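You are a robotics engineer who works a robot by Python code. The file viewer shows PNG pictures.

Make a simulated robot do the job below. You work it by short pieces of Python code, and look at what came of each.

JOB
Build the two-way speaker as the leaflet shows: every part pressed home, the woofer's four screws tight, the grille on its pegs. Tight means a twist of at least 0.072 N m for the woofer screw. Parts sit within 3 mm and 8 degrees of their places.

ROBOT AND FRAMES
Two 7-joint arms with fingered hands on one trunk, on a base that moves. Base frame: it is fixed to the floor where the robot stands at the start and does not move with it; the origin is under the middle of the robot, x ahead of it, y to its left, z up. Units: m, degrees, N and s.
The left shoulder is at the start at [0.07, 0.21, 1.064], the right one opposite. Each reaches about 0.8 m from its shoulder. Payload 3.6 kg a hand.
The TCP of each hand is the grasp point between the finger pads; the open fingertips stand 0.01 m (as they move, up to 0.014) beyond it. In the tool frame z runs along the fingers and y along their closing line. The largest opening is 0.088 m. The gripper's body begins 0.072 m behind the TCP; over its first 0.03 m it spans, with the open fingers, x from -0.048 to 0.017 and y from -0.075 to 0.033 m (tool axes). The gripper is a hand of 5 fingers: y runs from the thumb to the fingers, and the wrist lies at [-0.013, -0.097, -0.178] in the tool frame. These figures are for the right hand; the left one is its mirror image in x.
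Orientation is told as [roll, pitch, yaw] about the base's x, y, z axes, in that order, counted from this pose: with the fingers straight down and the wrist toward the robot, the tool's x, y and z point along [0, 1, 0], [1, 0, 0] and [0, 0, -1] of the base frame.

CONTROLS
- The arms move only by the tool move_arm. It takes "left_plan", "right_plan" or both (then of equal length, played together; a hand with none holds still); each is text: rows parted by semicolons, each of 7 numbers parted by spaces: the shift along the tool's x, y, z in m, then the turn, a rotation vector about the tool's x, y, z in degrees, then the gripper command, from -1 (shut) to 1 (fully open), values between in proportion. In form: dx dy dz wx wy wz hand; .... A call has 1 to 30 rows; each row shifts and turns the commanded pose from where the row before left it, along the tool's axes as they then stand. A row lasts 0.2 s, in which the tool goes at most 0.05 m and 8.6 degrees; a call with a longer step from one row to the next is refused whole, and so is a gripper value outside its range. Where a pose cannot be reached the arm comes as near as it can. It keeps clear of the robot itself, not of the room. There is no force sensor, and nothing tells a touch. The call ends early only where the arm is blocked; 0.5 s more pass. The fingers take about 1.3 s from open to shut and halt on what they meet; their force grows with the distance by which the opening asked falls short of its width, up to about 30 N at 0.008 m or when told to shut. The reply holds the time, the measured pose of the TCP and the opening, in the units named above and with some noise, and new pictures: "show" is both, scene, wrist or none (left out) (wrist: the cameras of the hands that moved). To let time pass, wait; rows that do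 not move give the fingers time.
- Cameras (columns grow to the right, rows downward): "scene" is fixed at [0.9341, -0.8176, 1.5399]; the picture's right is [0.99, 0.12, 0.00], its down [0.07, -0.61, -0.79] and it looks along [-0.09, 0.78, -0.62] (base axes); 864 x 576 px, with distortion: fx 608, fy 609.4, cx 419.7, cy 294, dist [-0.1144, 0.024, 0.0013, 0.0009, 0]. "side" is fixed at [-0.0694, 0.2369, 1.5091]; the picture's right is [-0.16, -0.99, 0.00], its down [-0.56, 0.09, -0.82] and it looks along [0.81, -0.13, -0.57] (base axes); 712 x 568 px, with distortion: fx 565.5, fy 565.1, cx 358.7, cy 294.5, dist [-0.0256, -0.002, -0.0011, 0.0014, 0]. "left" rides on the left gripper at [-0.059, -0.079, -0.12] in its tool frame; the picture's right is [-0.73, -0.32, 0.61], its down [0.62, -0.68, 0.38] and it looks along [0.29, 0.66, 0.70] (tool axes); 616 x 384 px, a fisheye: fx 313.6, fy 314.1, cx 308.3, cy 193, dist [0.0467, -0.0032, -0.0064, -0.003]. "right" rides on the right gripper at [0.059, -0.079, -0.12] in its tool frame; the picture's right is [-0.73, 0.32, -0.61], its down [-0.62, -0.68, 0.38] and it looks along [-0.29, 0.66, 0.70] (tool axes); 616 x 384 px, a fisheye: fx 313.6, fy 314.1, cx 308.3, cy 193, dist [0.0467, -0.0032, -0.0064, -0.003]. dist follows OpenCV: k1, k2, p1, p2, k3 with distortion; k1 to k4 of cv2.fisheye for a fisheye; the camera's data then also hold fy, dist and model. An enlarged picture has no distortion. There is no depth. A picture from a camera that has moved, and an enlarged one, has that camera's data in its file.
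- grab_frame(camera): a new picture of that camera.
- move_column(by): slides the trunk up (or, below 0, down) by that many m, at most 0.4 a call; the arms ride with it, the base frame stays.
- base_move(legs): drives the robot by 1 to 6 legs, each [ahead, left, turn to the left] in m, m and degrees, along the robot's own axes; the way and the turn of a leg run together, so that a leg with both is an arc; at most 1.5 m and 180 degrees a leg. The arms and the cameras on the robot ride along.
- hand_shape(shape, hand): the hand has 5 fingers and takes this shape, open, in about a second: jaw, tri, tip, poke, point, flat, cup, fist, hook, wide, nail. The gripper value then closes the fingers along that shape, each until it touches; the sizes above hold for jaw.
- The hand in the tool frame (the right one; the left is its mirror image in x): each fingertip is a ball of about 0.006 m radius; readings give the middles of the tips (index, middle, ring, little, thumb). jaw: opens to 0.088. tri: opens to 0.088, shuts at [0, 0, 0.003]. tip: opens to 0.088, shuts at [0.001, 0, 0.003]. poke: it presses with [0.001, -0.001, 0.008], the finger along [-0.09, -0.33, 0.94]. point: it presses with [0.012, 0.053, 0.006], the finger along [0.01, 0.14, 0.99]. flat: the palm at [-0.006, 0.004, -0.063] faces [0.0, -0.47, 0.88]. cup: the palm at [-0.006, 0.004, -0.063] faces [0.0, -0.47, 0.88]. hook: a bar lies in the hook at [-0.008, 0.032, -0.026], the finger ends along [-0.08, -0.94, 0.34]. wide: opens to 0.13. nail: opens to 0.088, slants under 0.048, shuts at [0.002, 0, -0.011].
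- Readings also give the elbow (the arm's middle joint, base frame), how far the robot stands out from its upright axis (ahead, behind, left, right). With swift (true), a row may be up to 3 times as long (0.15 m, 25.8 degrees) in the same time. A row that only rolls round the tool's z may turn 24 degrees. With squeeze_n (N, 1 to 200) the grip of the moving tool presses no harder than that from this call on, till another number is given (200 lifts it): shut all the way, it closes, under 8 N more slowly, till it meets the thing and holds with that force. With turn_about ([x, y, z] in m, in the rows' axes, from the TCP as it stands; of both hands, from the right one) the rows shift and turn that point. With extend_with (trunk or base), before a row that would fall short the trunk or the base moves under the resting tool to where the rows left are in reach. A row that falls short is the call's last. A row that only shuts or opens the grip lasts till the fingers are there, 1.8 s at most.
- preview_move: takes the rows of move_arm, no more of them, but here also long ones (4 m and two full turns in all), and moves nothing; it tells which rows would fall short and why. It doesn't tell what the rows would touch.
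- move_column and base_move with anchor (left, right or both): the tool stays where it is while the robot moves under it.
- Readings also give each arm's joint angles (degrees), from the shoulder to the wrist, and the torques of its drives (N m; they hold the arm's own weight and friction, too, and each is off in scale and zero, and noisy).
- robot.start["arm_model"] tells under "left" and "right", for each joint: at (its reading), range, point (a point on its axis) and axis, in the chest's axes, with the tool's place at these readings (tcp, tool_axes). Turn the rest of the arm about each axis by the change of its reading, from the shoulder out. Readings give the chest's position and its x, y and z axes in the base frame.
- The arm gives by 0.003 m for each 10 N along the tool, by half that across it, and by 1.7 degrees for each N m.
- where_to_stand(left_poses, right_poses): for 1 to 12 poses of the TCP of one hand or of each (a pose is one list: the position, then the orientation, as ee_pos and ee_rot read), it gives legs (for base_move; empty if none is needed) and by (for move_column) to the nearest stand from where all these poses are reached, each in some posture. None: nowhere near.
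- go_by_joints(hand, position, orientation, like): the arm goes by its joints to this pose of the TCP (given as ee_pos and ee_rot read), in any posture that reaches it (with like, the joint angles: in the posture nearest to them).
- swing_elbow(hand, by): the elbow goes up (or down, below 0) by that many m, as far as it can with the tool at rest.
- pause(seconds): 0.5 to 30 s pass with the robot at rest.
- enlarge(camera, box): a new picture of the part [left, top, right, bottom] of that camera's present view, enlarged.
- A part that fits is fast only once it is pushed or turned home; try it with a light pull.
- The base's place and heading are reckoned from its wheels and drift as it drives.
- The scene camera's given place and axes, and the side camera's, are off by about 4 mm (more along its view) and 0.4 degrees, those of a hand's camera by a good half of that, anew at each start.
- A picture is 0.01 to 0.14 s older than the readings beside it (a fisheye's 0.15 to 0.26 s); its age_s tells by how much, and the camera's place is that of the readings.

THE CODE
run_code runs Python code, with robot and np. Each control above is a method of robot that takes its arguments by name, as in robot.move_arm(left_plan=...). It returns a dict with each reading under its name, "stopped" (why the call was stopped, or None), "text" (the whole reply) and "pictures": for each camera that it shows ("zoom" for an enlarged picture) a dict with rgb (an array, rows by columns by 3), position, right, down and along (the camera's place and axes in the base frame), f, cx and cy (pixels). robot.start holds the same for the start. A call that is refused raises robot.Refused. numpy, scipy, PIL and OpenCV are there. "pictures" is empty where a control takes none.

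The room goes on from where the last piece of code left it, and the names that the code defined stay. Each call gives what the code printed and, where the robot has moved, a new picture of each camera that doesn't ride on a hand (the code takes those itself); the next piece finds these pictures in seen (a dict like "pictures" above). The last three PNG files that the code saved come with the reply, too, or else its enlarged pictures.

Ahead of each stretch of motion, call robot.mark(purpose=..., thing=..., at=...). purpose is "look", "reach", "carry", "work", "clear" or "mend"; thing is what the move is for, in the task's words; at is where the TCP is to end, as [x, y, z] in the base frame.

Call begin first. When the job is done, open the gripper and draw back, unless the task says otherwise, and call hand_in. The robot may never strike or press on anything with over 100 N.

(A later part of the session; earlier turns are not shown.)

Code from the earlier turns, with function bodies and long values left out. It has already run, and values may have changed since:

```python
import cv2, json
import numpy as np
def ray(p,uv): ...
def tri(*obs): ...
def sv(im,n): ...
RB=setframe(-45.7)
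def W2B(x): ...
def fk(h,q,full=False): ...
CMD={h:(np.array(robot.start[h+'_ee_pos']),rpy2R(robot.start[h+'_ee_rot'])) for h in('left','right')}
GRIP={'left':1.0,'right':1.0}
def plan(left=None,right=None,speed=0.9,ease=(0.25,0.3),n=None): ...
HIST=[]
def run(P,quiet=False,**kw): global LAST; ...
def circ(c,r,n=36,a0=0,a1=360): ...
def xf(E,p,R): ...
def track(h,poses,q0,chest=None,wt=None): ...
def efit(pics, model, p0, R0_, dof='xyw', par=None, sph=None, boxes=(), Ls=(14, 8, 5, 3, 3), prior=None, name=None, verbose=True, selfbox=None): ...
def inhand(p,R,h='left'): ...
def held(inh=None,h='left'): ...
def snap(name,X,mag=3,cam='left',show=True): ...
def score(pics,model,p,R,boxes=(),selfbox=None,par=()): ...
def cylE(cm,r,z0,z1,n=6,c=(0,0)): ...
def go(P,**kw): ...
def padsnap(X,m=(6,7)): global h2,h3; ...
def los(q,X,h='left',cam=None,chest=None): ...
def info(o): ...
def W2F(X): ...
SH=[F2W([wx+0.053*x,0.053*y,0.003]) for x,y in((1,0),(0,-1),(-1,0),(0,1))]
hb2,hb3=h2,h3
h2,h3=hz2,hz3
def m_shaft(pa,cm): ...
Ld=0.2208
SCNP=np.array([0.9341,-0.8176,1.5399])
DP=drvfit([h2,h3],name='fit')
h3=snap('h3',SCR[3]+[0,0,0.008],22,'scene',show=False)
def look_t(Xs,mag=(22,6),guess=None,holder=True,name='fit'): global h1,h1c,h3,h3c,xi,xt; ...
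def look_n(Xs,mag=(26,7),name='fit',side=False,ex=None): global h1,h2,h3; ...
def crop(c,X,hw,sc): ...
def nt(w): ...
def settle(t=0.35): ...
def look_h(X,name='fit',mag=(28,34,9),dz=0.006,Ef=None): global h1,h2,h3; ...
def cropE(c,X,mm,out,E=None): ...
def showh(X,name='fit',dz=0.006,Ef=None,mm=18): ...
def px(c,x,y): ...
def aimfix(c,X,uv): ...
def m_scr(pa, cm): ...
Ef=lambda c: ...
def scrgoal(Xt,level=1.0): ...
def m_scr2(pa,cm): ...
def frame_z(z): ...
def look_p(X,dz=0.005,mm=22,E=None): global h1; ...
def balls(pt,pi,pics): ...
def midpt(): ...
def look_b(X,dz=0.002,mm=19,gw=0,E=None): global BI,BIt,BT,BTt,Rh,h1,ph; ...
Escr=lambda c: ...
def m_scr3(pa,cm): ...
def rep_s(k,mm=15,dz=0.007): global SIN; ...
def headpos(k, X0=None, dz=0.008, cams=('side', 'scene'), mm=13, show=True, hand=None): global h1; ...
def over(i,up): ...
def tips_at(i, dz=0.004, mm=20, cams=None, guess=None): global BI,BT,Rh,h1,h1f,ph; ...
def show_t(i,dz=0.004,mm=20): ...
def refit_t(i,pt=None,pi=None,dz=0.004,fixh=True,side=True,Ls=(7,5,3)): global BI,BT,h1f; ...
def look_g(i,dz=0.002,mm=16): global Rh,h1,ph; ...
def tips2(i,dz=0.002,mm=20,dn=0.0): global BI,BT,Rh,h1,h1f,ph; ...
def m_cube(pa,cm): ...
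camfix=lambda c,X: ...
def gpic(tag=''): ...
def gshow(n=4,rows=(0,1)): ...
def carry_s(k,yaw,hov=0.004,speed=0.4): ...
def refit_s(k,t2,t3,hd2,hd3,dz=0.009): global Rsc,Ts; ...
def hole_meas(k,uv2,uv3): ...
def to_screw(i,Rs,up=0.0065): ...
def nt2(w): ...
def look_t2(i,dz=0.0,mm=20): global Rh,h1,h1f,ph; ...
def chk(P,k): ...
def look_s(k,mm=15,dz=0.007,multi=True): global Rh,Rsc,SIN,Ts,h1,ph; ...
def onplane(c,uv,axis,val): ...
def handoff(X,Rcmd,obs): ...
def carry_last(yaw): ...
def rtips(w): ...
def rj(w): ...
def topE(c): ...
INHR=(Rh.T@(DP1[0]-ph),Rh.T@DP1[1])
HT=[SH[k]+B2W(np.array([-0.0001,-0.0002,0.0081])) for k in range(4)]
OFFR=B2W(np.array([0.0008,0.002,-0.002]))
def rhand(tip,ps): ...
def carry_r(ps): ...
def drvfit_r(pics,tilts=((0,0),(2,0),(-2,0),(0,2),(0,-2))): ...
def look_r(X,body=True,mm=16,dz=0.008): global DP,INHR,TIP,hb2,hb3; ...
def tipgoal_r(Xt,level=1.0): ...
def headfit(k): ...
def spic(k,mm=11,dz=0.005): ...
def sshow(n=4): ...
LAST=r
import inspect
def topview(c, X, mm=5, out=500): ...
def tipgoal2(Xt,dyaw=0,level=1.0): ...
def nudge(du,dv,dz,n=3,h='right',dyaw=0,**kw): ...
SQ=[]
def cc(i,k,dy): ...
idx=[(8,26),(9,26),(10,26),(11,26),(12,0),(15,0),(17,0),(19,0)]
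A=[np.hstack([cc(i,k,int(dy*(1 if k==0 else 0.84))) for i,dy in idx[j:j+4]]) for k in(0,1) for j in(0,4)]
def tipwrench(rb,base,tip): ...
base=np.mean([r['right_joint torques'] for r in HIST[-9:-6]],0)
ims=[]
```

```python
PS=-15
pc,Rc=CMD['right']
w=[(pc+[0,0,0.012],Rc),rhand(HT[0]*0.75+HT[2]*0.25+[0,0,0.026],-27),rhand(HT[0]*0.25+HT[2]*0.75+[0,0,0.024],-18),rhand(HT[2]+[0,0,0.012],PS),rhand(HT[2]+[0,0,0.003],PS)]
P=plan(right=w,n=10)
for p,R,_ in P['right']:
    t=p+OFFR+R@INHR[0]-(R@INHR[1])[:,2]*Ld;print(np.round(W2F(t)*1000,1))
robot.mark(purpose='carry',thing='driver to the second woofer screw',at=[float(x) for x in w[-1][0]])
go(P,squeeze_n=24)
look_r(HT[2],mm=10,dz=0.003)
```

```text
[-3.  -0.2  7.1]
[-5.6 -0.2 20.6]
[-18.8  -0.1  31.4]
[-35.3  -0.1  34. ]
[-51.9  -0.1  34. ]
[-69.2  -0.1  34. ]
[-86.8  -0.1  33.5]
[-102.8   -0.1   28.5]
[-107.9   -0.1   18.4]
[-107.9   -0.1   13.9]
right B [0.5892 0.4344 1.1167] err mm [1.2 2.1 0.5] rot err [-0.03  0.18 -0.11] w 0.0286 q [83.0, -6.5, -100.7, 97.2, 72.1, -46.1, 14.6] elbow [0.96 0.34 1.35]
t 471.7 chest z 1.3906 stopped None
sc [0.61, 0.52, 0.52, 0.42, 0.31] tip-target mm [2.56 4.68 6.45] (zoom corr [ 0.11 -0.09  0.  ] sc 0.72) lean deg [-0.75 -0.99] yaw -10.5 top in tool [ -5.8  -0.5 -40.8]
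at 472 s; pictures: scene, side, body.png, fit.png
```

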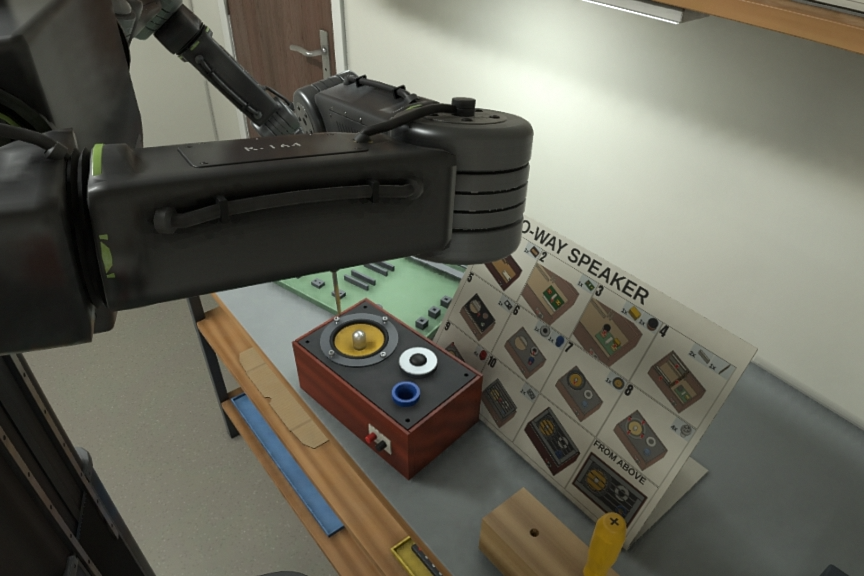

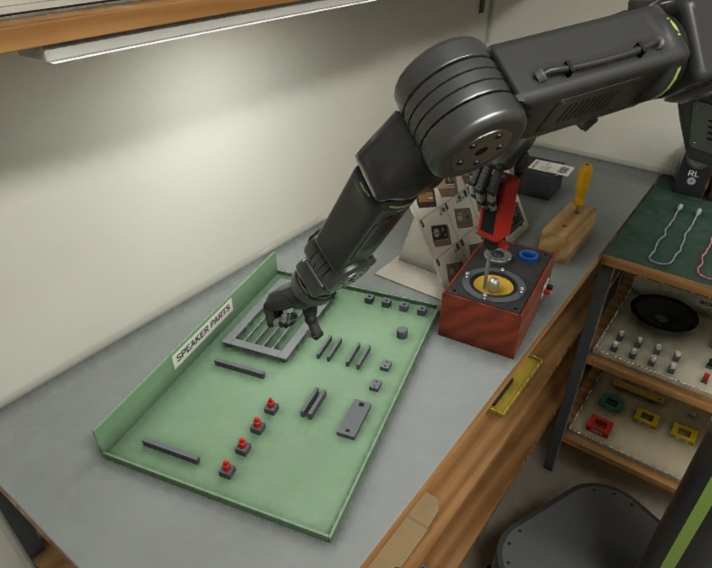

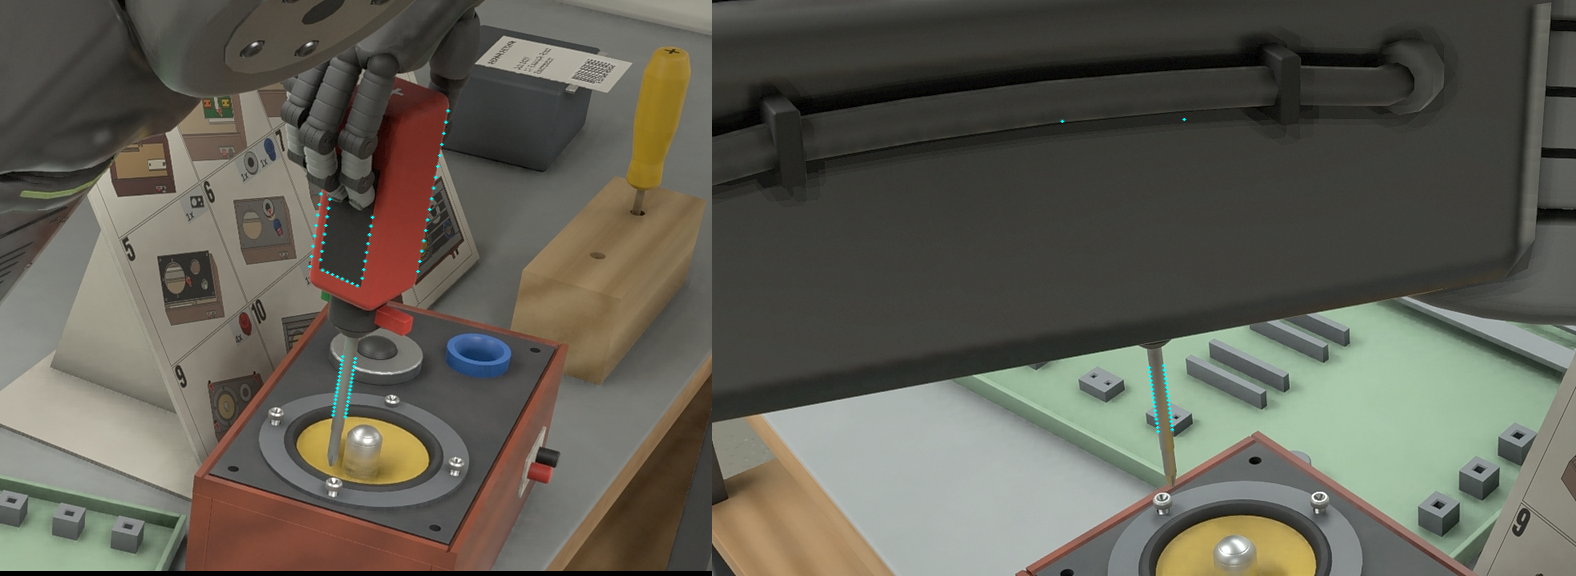

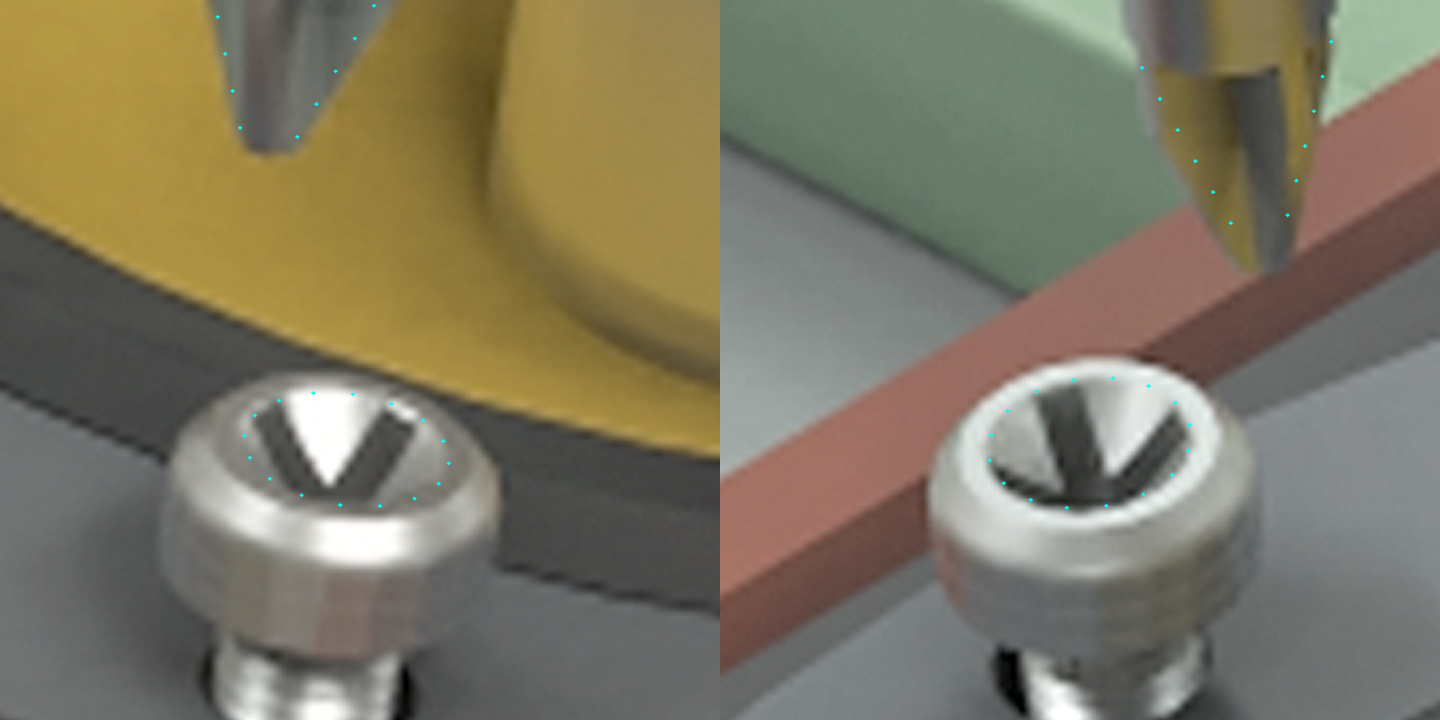

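```python
import types
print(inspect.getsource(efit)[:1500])
Xp=tri([h2,h3],[px(h2,270,138),px(h3,548,255)]) if True else None
print(Xp)
```

```text
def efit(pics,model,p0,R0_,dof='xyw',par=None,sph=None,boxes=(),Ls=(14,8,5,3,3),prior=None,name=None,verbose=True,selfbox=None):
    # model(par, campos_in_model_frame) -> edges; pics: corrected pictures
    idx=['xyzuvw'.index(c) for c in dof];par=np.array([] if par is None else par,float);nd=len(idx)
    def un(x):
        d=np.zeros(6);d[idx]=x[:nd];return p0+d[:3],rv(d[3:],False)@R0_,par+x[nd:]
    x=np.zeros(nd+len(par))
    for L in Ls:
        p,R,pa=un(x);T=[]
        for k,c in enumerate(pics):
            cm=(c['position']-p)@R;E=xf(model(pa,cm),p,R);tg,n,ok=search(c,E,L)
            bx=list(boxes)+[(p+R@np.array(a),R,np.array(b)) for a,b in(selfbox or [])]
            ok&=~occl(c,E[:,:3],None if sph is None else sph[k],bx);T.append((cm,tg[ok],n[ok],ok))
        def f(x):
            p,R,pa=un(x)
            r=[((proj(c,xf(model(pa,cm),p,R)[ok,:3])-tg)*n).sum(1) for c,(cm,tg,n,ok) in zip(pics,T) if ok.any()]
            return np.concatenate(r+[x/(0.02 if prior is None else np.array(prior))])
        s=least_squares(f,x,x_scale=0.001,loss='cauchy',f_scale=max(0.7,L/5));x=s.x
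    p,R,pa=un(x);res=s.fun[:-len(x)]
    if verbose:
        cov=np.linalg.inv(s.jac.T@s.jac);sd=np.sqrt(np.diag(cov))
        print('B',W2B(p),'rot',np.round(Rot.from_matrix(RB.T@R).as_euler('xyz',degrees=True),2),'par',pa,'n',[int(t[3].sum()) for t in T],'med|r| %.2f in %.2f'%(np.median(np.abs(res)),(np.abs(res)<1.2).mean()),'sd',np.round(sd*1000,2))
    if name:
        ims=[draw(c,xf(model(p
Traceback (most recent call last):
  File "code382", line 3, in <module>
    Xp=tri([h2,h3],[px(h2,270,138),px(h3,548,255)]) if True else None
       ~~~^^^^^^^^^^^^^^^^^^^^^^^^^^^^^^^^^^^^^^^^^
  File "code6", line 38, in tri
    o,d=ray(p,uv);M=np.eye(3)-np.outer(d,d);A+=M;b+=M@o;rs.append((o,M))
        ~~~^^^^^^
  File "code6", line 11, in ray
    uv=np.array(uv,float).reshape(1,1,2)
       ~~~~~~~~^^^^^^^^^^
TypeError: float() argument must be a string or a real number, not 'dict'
at 472 s; pictures: none, as the robot has not moved
```

```python
Xp,_=tri([(h2,px(h2,270,138)),(h3,px(h3,548,255))]) if isinstance(tri([(h2,px(h2,270,138)),(h3,px(h3,548,255))]),tuple) else (tri([(h2,px(h2,270,138)),(h3,px(h3,548,255))]),0)
print(np.round(W2B(Xp-HT[2])*1000,2))
def m_shaft(pa,cm): return np.vstack([cylE(cm,0.0033,0.026,0.058,22),cylE(cm,0.0029,0.0095,0.020,10)])
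def m_end(pa,cm):
    a=np.degrees(np.arctan2(cm[1],cm[0]));return np.vstack([cylE(cm,0.0029,0.0095,0.020,12),cylE(cm,0.0033,0.025,0.036,8),circ((0,0,0),0.0007,5,a-35,a+35)])
def look_b(X,t0=None,lean=True,z=True,mm=10,dz=0.003):
    # TIP is the real end of the bit here
    global DP,TIP,INHR,hb2,hb3
    ph,Rh=held(INHR,'right');tp=ph-Rh[:,2]*Ld;t0=tp if t0 is None else t0;t1=t0
    if lean:
        padsnap(t0+[0,0,0.03],(8,10));hb2,hb3=h2,h3;res=[]
        for d in((0,0),(1.5,0),(-1.5,0),(0,1.5),(0,-1.5)):
            f_=efit([h2,h3],m_shaft,t0+RB@[d[0]*0.001,d[1]*0.001,0],Rh,'xyuv',Ls=(8,5,3,3),verbose=False);res.append((score([h2,h3],m_shaft,f_[0],f_[1],(),None,()),f_))
        res.sort(key=lambda x:-x[0]);t1,Rh=res[0][1][:2];print('shaft sc',[round(r[0],2) for r in res])
        sv(np.hstack([cropE(c,t1+[0,0,0.03],36,600,xf(m_shaft([],(c['position']-t1)@Rh),t1,Rh)) for c in(h2,h3)]),'body.png')
    padsnap(t1+[0,0,0.012],(16,20));res=[]
    for d in([(0,0,0),(0,0,0.8),(0,0,-0.8)] if lean else [(0,0,0),(1.2,0,0),(-1.2,0,0),(0,1.2,0),(0,-1.2,0)]+([(0,0,0.8),(0,0,-0.8)] if z else [])):
        f_=efit([h2,h3],m_end if z else (lambda pa,cm:m_end(pa,cm)[:-5]),t1+RB@np.array(d)*0.001,Rh,'xyz' if z else 'xy',Ls=(8,5,3,3),verbose=False);res.append((score([h2,h3],m_end,f_[0],f_[1],(),None,()),f_))
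    res.sort(key=lambda x:-x[0]);TIP=res[0][1][0];DP=(TIP+Rh[:,2]*Ld,Rh);INHR=inhand(*DP,'right')
    print('tip-target mm',np.round(W2B(TIP-X)*1000,2),'(vs predicted',np.round(W2B(TIP-tp)*1000,2),'sc %.2f) lean deg'%res[0][0],np.round(np.degrees(W2B(Rh[:,2])[:2]),2),'top in tool',np.round(INHR[0]*1000,1))
    Ef=lambda c:np.vstack([xf(m_end([],(c['position']-TIP)@Rh),TIP,Rh),xf(circ((0,0,0),0.0028,16),np.array(X),RB)])
    sv(np.hstack([cropE(c,X+[0,0,dz],mm,720,Ef(c)) for c in(h2,h3)]),'fit.png')
look_b(HT[2],Xp,mm=12,dz=0.006)
```

```text
Traceback (most recent call last):
  File "code383", line 1, in <module>
    Xp,_=tri([(h2,px(h2,270,138)),(h3,px(h3,548,255))]) if isinstance(tri([(h2,px(h2,270,138)),(h3,px(h3,548,255))]),tuple) else (tri([(h2,px(h2,270,138)),(h3,px(h3,548,255))]),0)
                                                                      ~~~^^^^^^^^^^^^^^^^^^^^^^^^^^^^^^^^^^^^^^^^^^^
  File "code6", line 38, in tri
    o,d=ray(p,uv);M=np.eye(3)-np.outer(d,d);A+=M;b+=M@o;rs.append((o,M))
        ~~~^^^^^^
  File "code6", line 11, in ray
    uv=np.array(uv,float).reshape(1,1,2)
       ~~~~~~~~^^^^^^^^^^
ValueError: setting an array element with a sequence. The requested array has an inhomogeneous shape after 1 dimensions. The detected shape was (2,) + inhomogeneous part.
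at 472 s; pictures: none, as the robot has not moved
```

```python
def tri2(pairs):
    A=np.zeros((3,3));b=np.zeros(3)
    for c,uv in pairs:
        o,d=ray(c,uv);M=np.eye(3)-np.outer(d,d);A+=M;b+=M@o
    return np.linalg.solve(A,b)
Xp=tri2([(h2,px(h2,270,138)),(h3,px(h3,548,255))])
print(np.round(W2B(Xp-HT[2])*1000,2))
def m_shaft(pa,cm): return np.vstack([cylE(cm,0.0033,0.026,0.058,22),cylE(cm,0.0029,0.0095,0.020,10)])
def m_end(pa,cm):
    a=np.degrees(np.arctan2(cm[1],cm[0]));return np.vstack([cylE(cm,0.0029,0.0095,0.020,12),cylE(cm,0.0033,0.025,0.036,8),circ((0,0,0),0.0007,5,a-35,a+35)])
def look_b(X,t0=None,lean=True,z=True,mm=10,dz=0.003):
    # TIP is the real end of the bit here
    global DP,TIP,INHR,hb2,hb3
    ph,Rh=held(INHR,'right');tp=ph-Rh[:,2]*Ld;t0=tp if t0 is None else t0;t1=t0
    if lean:
        padsnap(t0+[0,0,0.03],(8,10));hb2,hb3=h2,h3;res=[]
        for d in((0,0),(1.5,0),(-1.5,0),(0,1.5),(0,-1.5)):
            f_=efit([h2,h3],m_shaft,t0+RB@[d[0]*0.001,d[1]*0.001,0],Rh,'xyuv',Ls=(8,5,3,3),verbose=False);res.append((score([h2,h3],m_shaft,f_[0],f_[1],(),None,()),f_))
        res.sort(key=lambda x:-x[0]);t1,Rh=res[0][1][:2];print('shaft sc',[round(r[0],2) for r in res])
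        sv(np.hstack([cropE(c,t1+[0,0,0.03],36,600,xf(m_shaft([],(c['position']-t1)@Rh),t1,Rh)) for c in(h2,h3)]),'body.png')
    padsnap(t1+[0,0,0.012],(16,20));res=[]
    for d in([(0,0,0),(0,0,0.8),(0,0,-0.8)] if lean else [(0,0,0),(1.2,0,0),(-1.2,0,0),(0,1.2,0),(0,-1.2,0)]+([(0,0,0.8),(0,0,-0.8)] if z else [])):
        f_=efit([h2,h3],m_end if z else (lambda pa,cm:m_end(pa,cm)[:-5]),t1+RB@np.array(d)*0.001,Rh,'xyz' if z else 'xy',Ls=(8,5,3,3),verbose=False);res.append((score([h2,h3],m_end,f_[0],f_[1],(),None,()),f_))
    res.sort(key=lambda x:-x[0]);TIP=res[0][1][0];DP=(TIP+Rh[:,2]*Ld,Rh);INHR=inhand(*DP,'right')
    print('tip-target mm',np.round(W2B(TIP-X)*1000,2),'(vs predicted',np.round(W2B(TIP-tp)*1000,2),'sc %.2f) lean deg'%res[0][0],np.round(np.degrees(W2B(Rh[:,2])[:2]),2),'top in tool',np.round(INHR[0]*1000,1))
    Ef=lambda c:np.vstack([xf(m_end([],(c['position']-TIP)@Rh),TIP,Rh),xf(circ((0,0,0),0.0028,16),np.array(X),RB)])
    sv(np.hstack([cropE(c,X+[0,0,dz],mm,720,Ef(c)) for c in(h2,h3)]),'fit.png')
look_b(HT[2],Xp,mm=12,dz=0.006)
```

```text
[3.18 4.66 6.68]
shaft sc [np.float64(0.89), np.float64(0.89), np.float64(0.63), np.float64(0.59), np.float64(0.59)]
tip-target mm [2.45 4.65 7.14] (vs predicted [-0.11 -0.03  0.69] sc 0.73) lean deg [-0.39 -0.95] top in tool [ -6.4  -1.6 -41.5]
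at 472 s; pictures: body.png, fit.png
```

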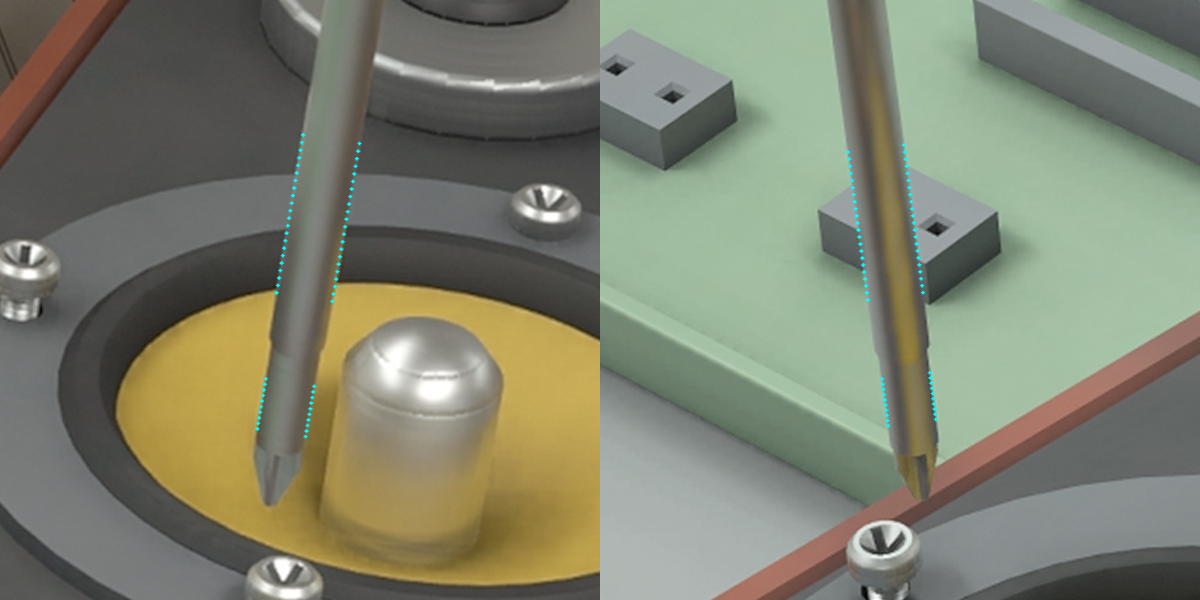

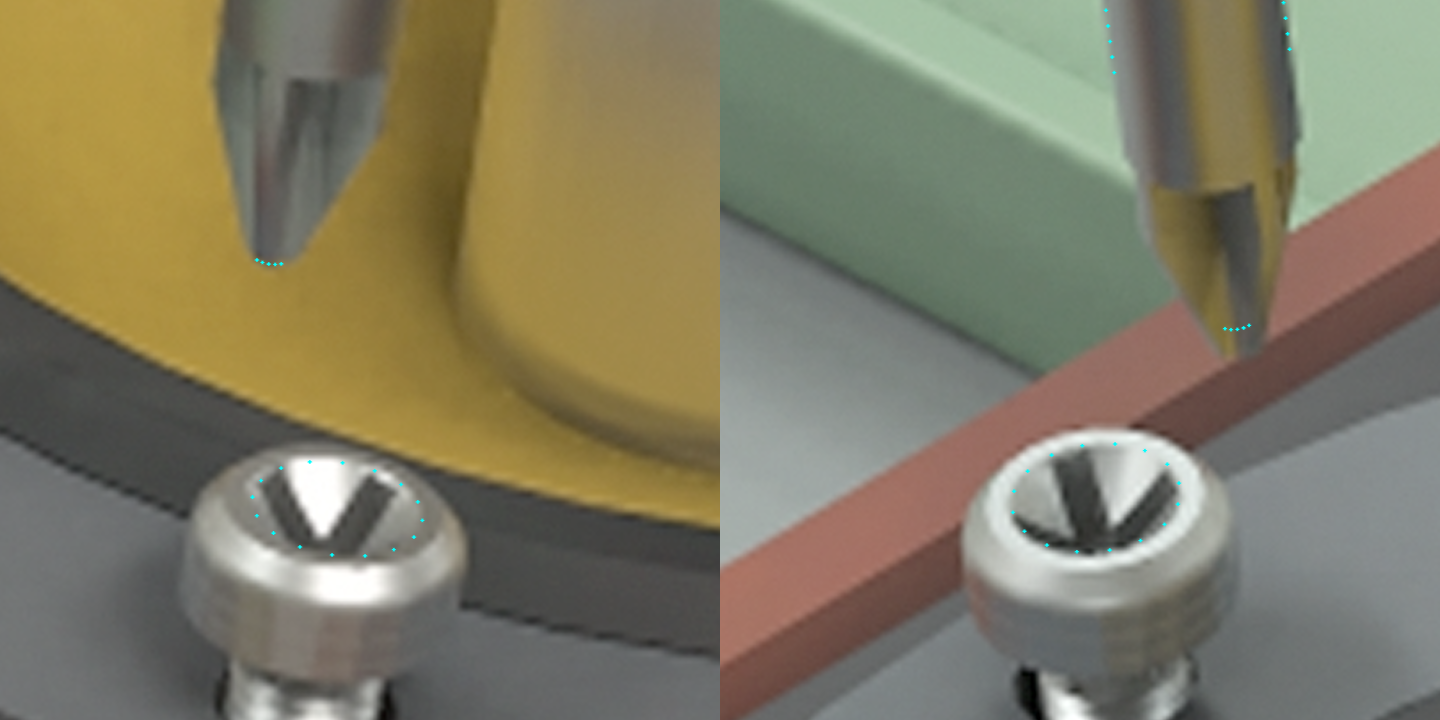

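```python
TIP=TIP+RB@[0.0002,0,-0.0005];DP=(TIP+DP[1][:,2]*Ld,DP[1]);INHR=inhand(*DP,'right')
g=tipgoal2(HT[2]+[0,0,0.0012],-3)
robot.mark(purpose='work',thing='second woofer screw',at=[float(x) for x in g[0]])
go(plan(right=[g],n=4))
look_b(HT[2])
```

```text
right B [0.5867 0.4328 1.1108] err mm [ 0.4  2.  -0.2] rot err [ 0.15 -0.03 -0.05] w 0.0286 q [75.7, -5.8, -95.8, 97.4, 65.8, -52.8, 15.9] elbow [0.97 0.33 1.31]
t 473.0 chest z 1.391 stopped None
shaft sc [np.float64(0.57), np.float64(0.57), np.float64(0.57), np.float64(0.5), np.float64(0.27)]
tip-target mm [ 0.8   0.24 -0.08] (vs predicted [ 0.97 -0.19 -0.69] sc 0.60) lean deg [-0.35 -0.02] top in tool [ -6.9  -2.  -40.3]
at 473 s; pictures: scene, side, body.png, fit.png
```

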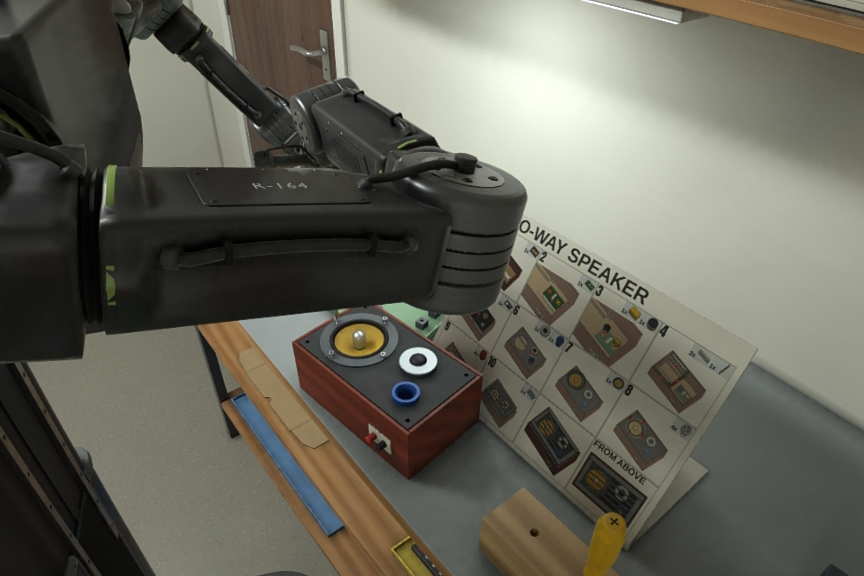

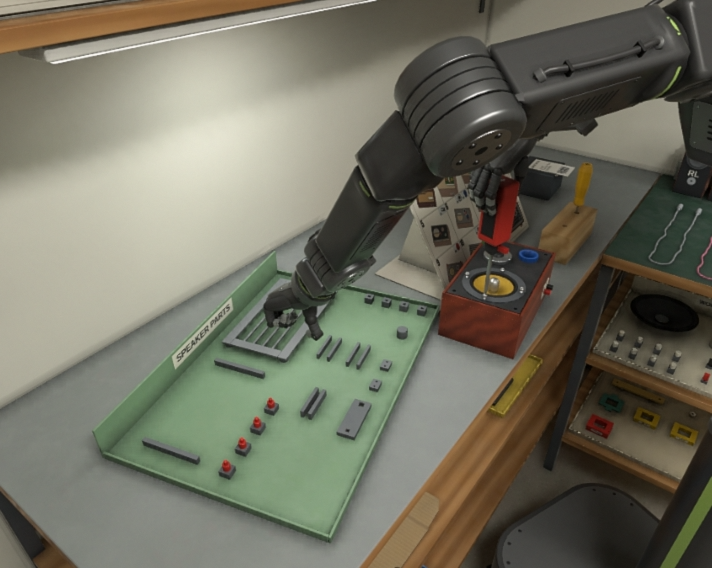

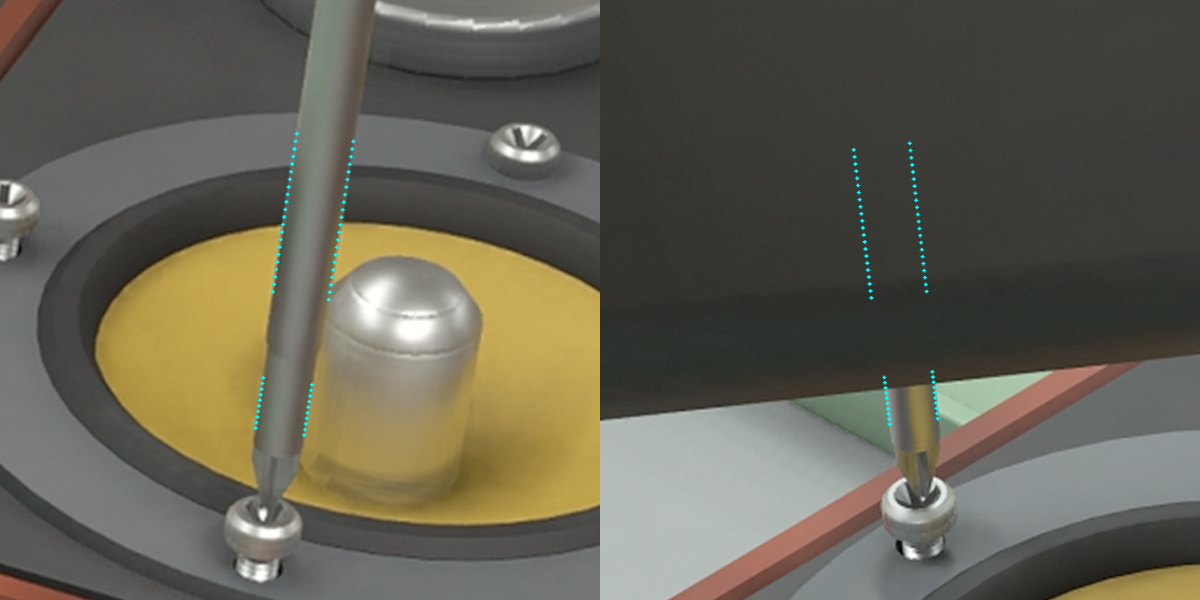

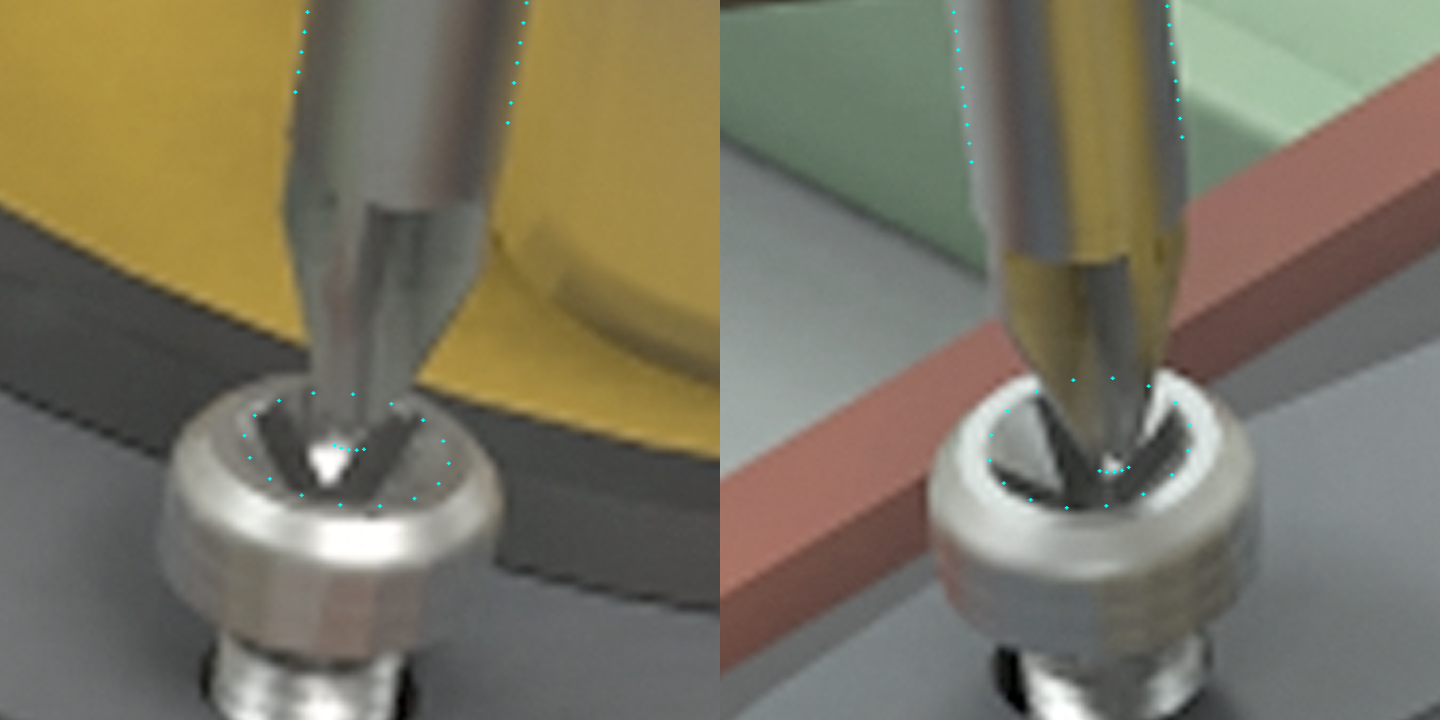

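```python
def steps(L,n,h='right',**kw):
    pc,Rc=CMD[h];return go(plan(**{h:[(pc+RB@np.array(d)*0.001,Rc) for d in L]},n=n),**kw)
rfree=[LAST]
steps([(-0.9,-0.2,-0.6),(-0.9,-0.2,-3.4)],5)
SQ=[];spic(2,mm=8,dz=0.007);spic(2,mm=8,dz=0.007);sshow(2)
base=np.mean([r['right_joint torques'] for r in rfree],0);print(tipwrench(LAST,base,HT[2]))
```

```text
right B [0.5866 0.4338 1.1095] err mm [1.3 3.2 1.9] rot err [ 0.08 -0.05 -0.  ] w 0.0286 q [72.5, -5.8, -93.7, 96.9, 64.0, -55.2, 14.2] elbow [0.96 0.33 1.3 ]
t 474.5 chest z 1.3899 stopped None
[474.5, 474.5]
(array([-0.48,  0.26, -3.07]), np.float64(0.028), array([0.176, 0.314, 1.139, 0.042]), array([ 0.4,  2. ,  0.2, -1.3,  0.5,  0.3, -0.2]))
at 474 s; pictures: scene, side, fit.png
```

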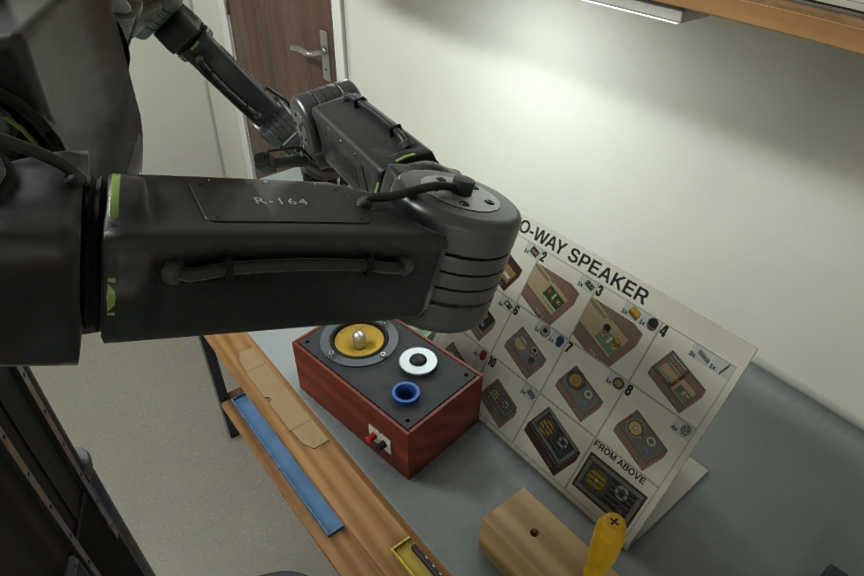

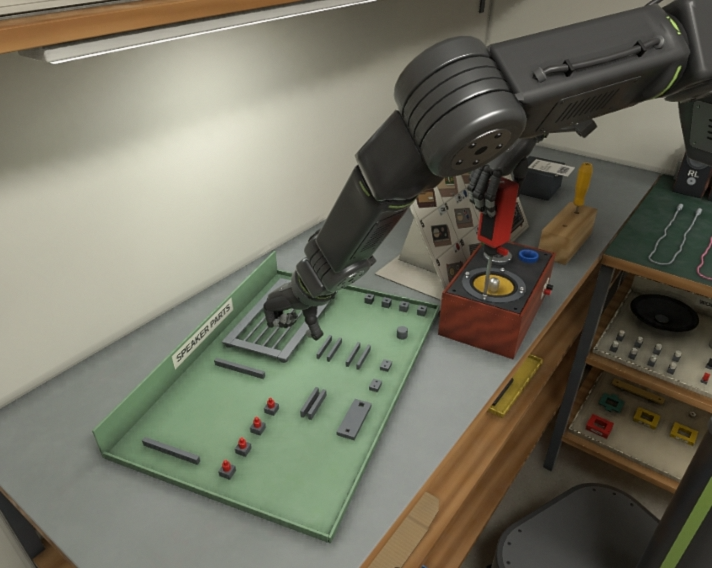

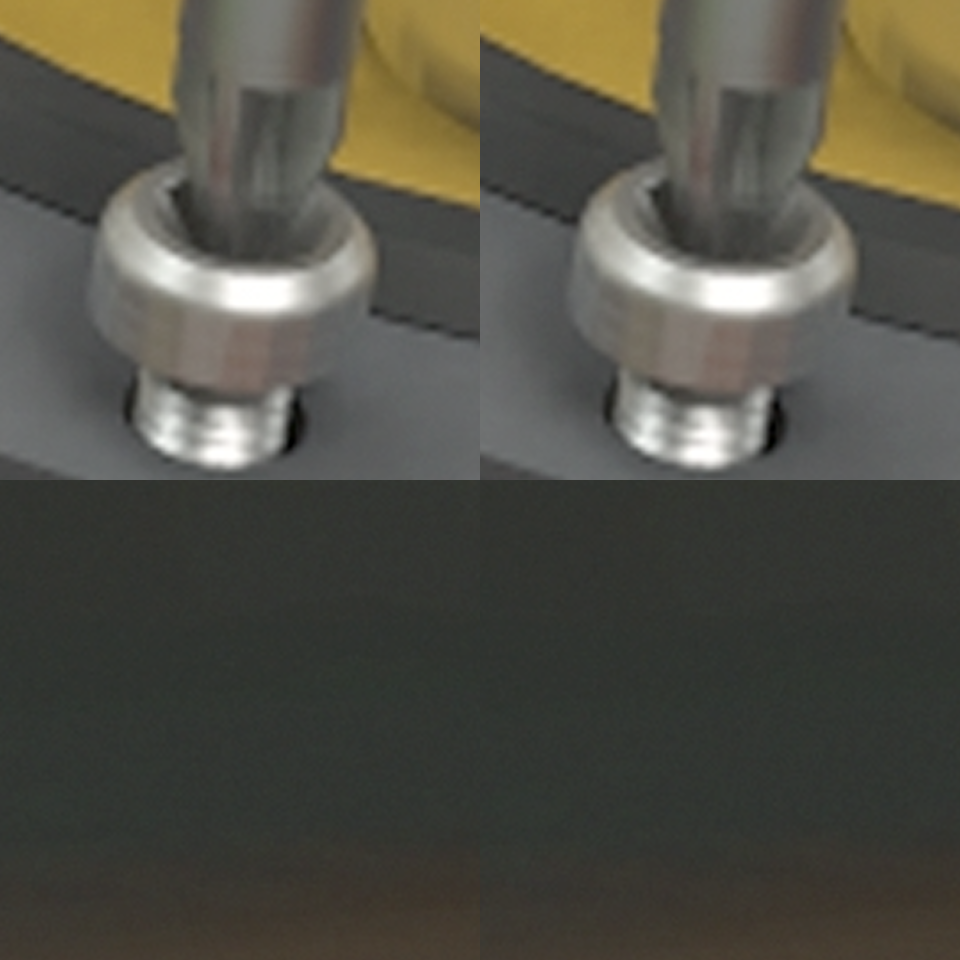

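```python
def spics(k,mm=8,dz=0.006):
    global h2
    h2=snap('h2',SH[k]+[0,0,dz],28,'side',show=False);SQ.append((cropE(h2,SH[k]+[0,0,dz],mm,380,None),LAST['time_s']))
def sshows(n=10):
    L=[g[0] for g in SQ[-n:]];L+=[np.zeros_like(L[0])]*((-len(L))%5)
    sv(np.vstack([np.hstack(L[i:i+5]) for i in range(0,len(L),5)]),'fit.png');print([g[-1] for g in SQ[-n:]])
def pushrows(dzs,du=0,dv=0,**kw):
    pc,Rc=CMD['right'];z=np.cumsum(dzs);n=len(z)
    return run({'right':[(pc+RB@np.array([du*min(1,(i+1)/3),dv*min(1,(i+1)/3),-z[i]])*0.001,Rc,GRIP['right']) for i in range(n)]},**kw)
SQ=[]
pushrows([0.9,0.9,0.7,0.4]+[0.13]*4,0,0.2);print(tipwrench(LAST,base,HT[2])[:2])
for i in range(5): spics(2)
sshows()
```

```text
right B [0.5849 0.4331 1.1075] err mm [-0.5  2.3  3.4] rot err [ 0.17 -0.12  0.04] w 0.0286 q [72.4, -5.8, -93.8, 96.9, 63.9, -55.1, 14.1] elbow [0.96 0.33 1.3 ]
t 476.1 chest z 1.3899 stopped None
(array([-0.58,  0.63, -9.52]), np.float64(-0.063))
[476.1, 476.1, 476.1, 476.1, 476.1]
at 476 s; pictures: scene, side, fit.png
```

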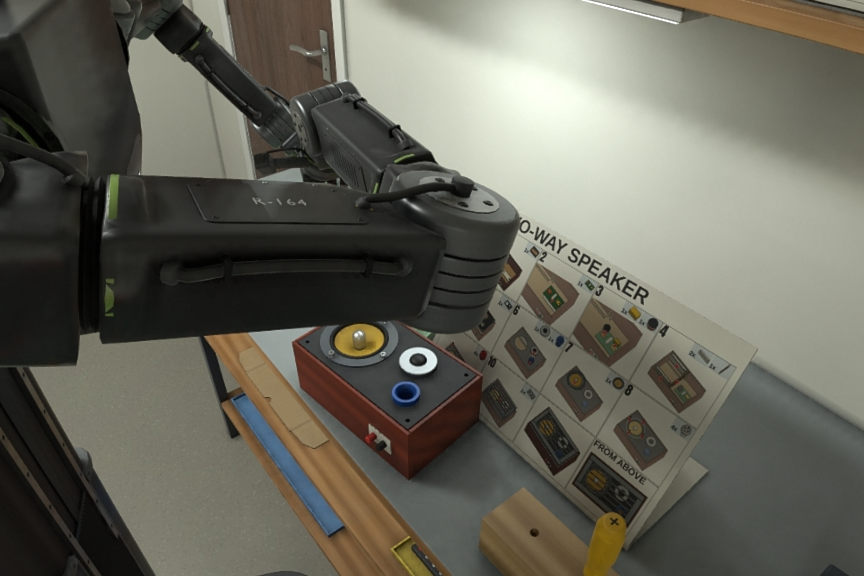

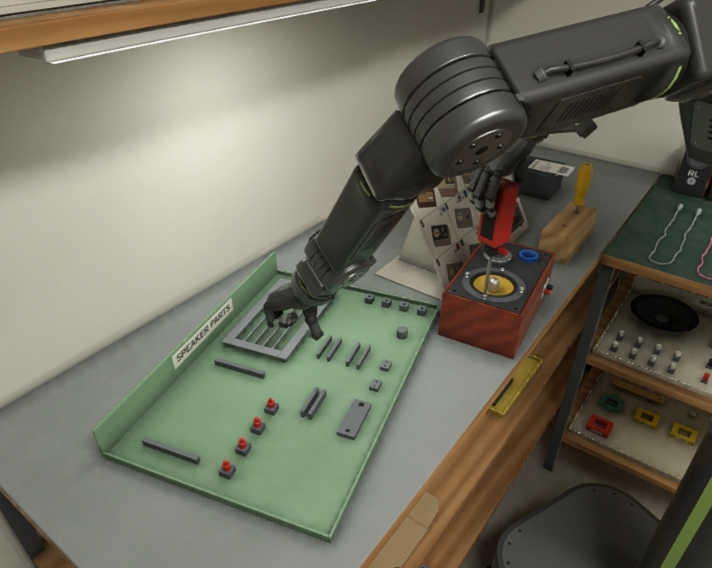

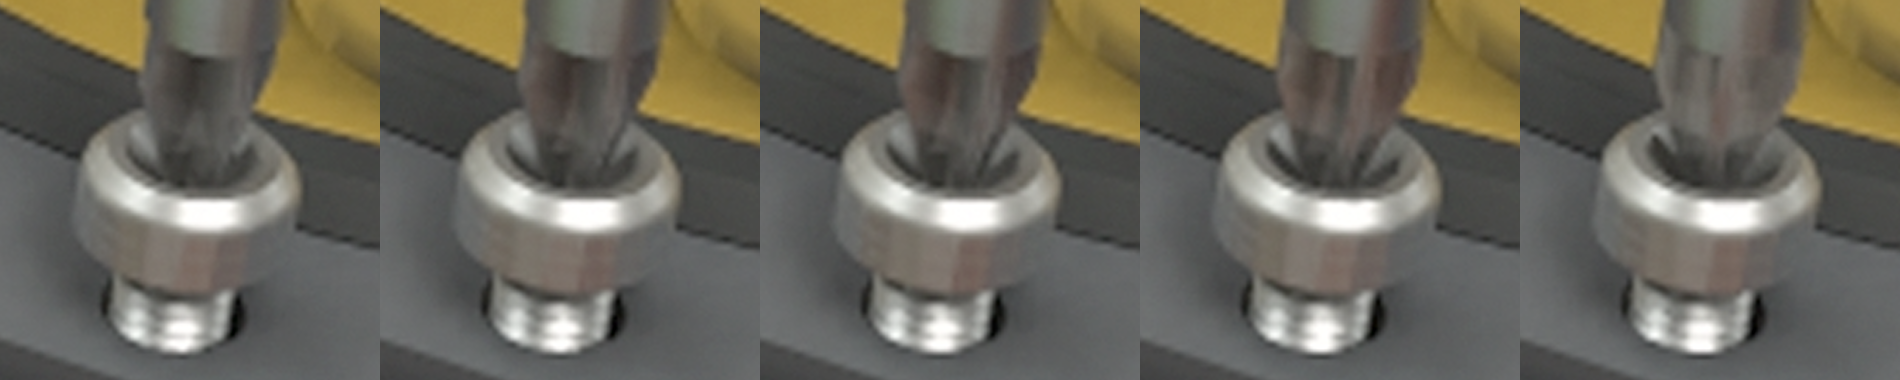

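```python
spics(2)
pushrows([0.5,0.5,0.4,0.3]+[0.15]*6);print(tipwrench(LAST,base,HT[2])[:2])
for i in range(4): spics(2)
sshows()
```

```text
right B [0.586  0.4338 1.106 ] err mm [0.6 3.  4.5] rot err [ 0.25 -0.13 -0.1 ] w 0.0295 q [69.9, -5.7, -91.6, 96.8, 62.5, -57.6, 12.7] elbow [0.96 0.33 1.28]
t 480.3 chest z 1.3865 stopped None
(array([ -0.62,   0.38, -10.58]), np.float64(-0.01))
[476.1, 476.1, 476.1, 476.1, 476.1, 476.1, 480.3, 480.3, 480.3, 480.3]
at 480 s; pictures: scene, side, fit.png
```

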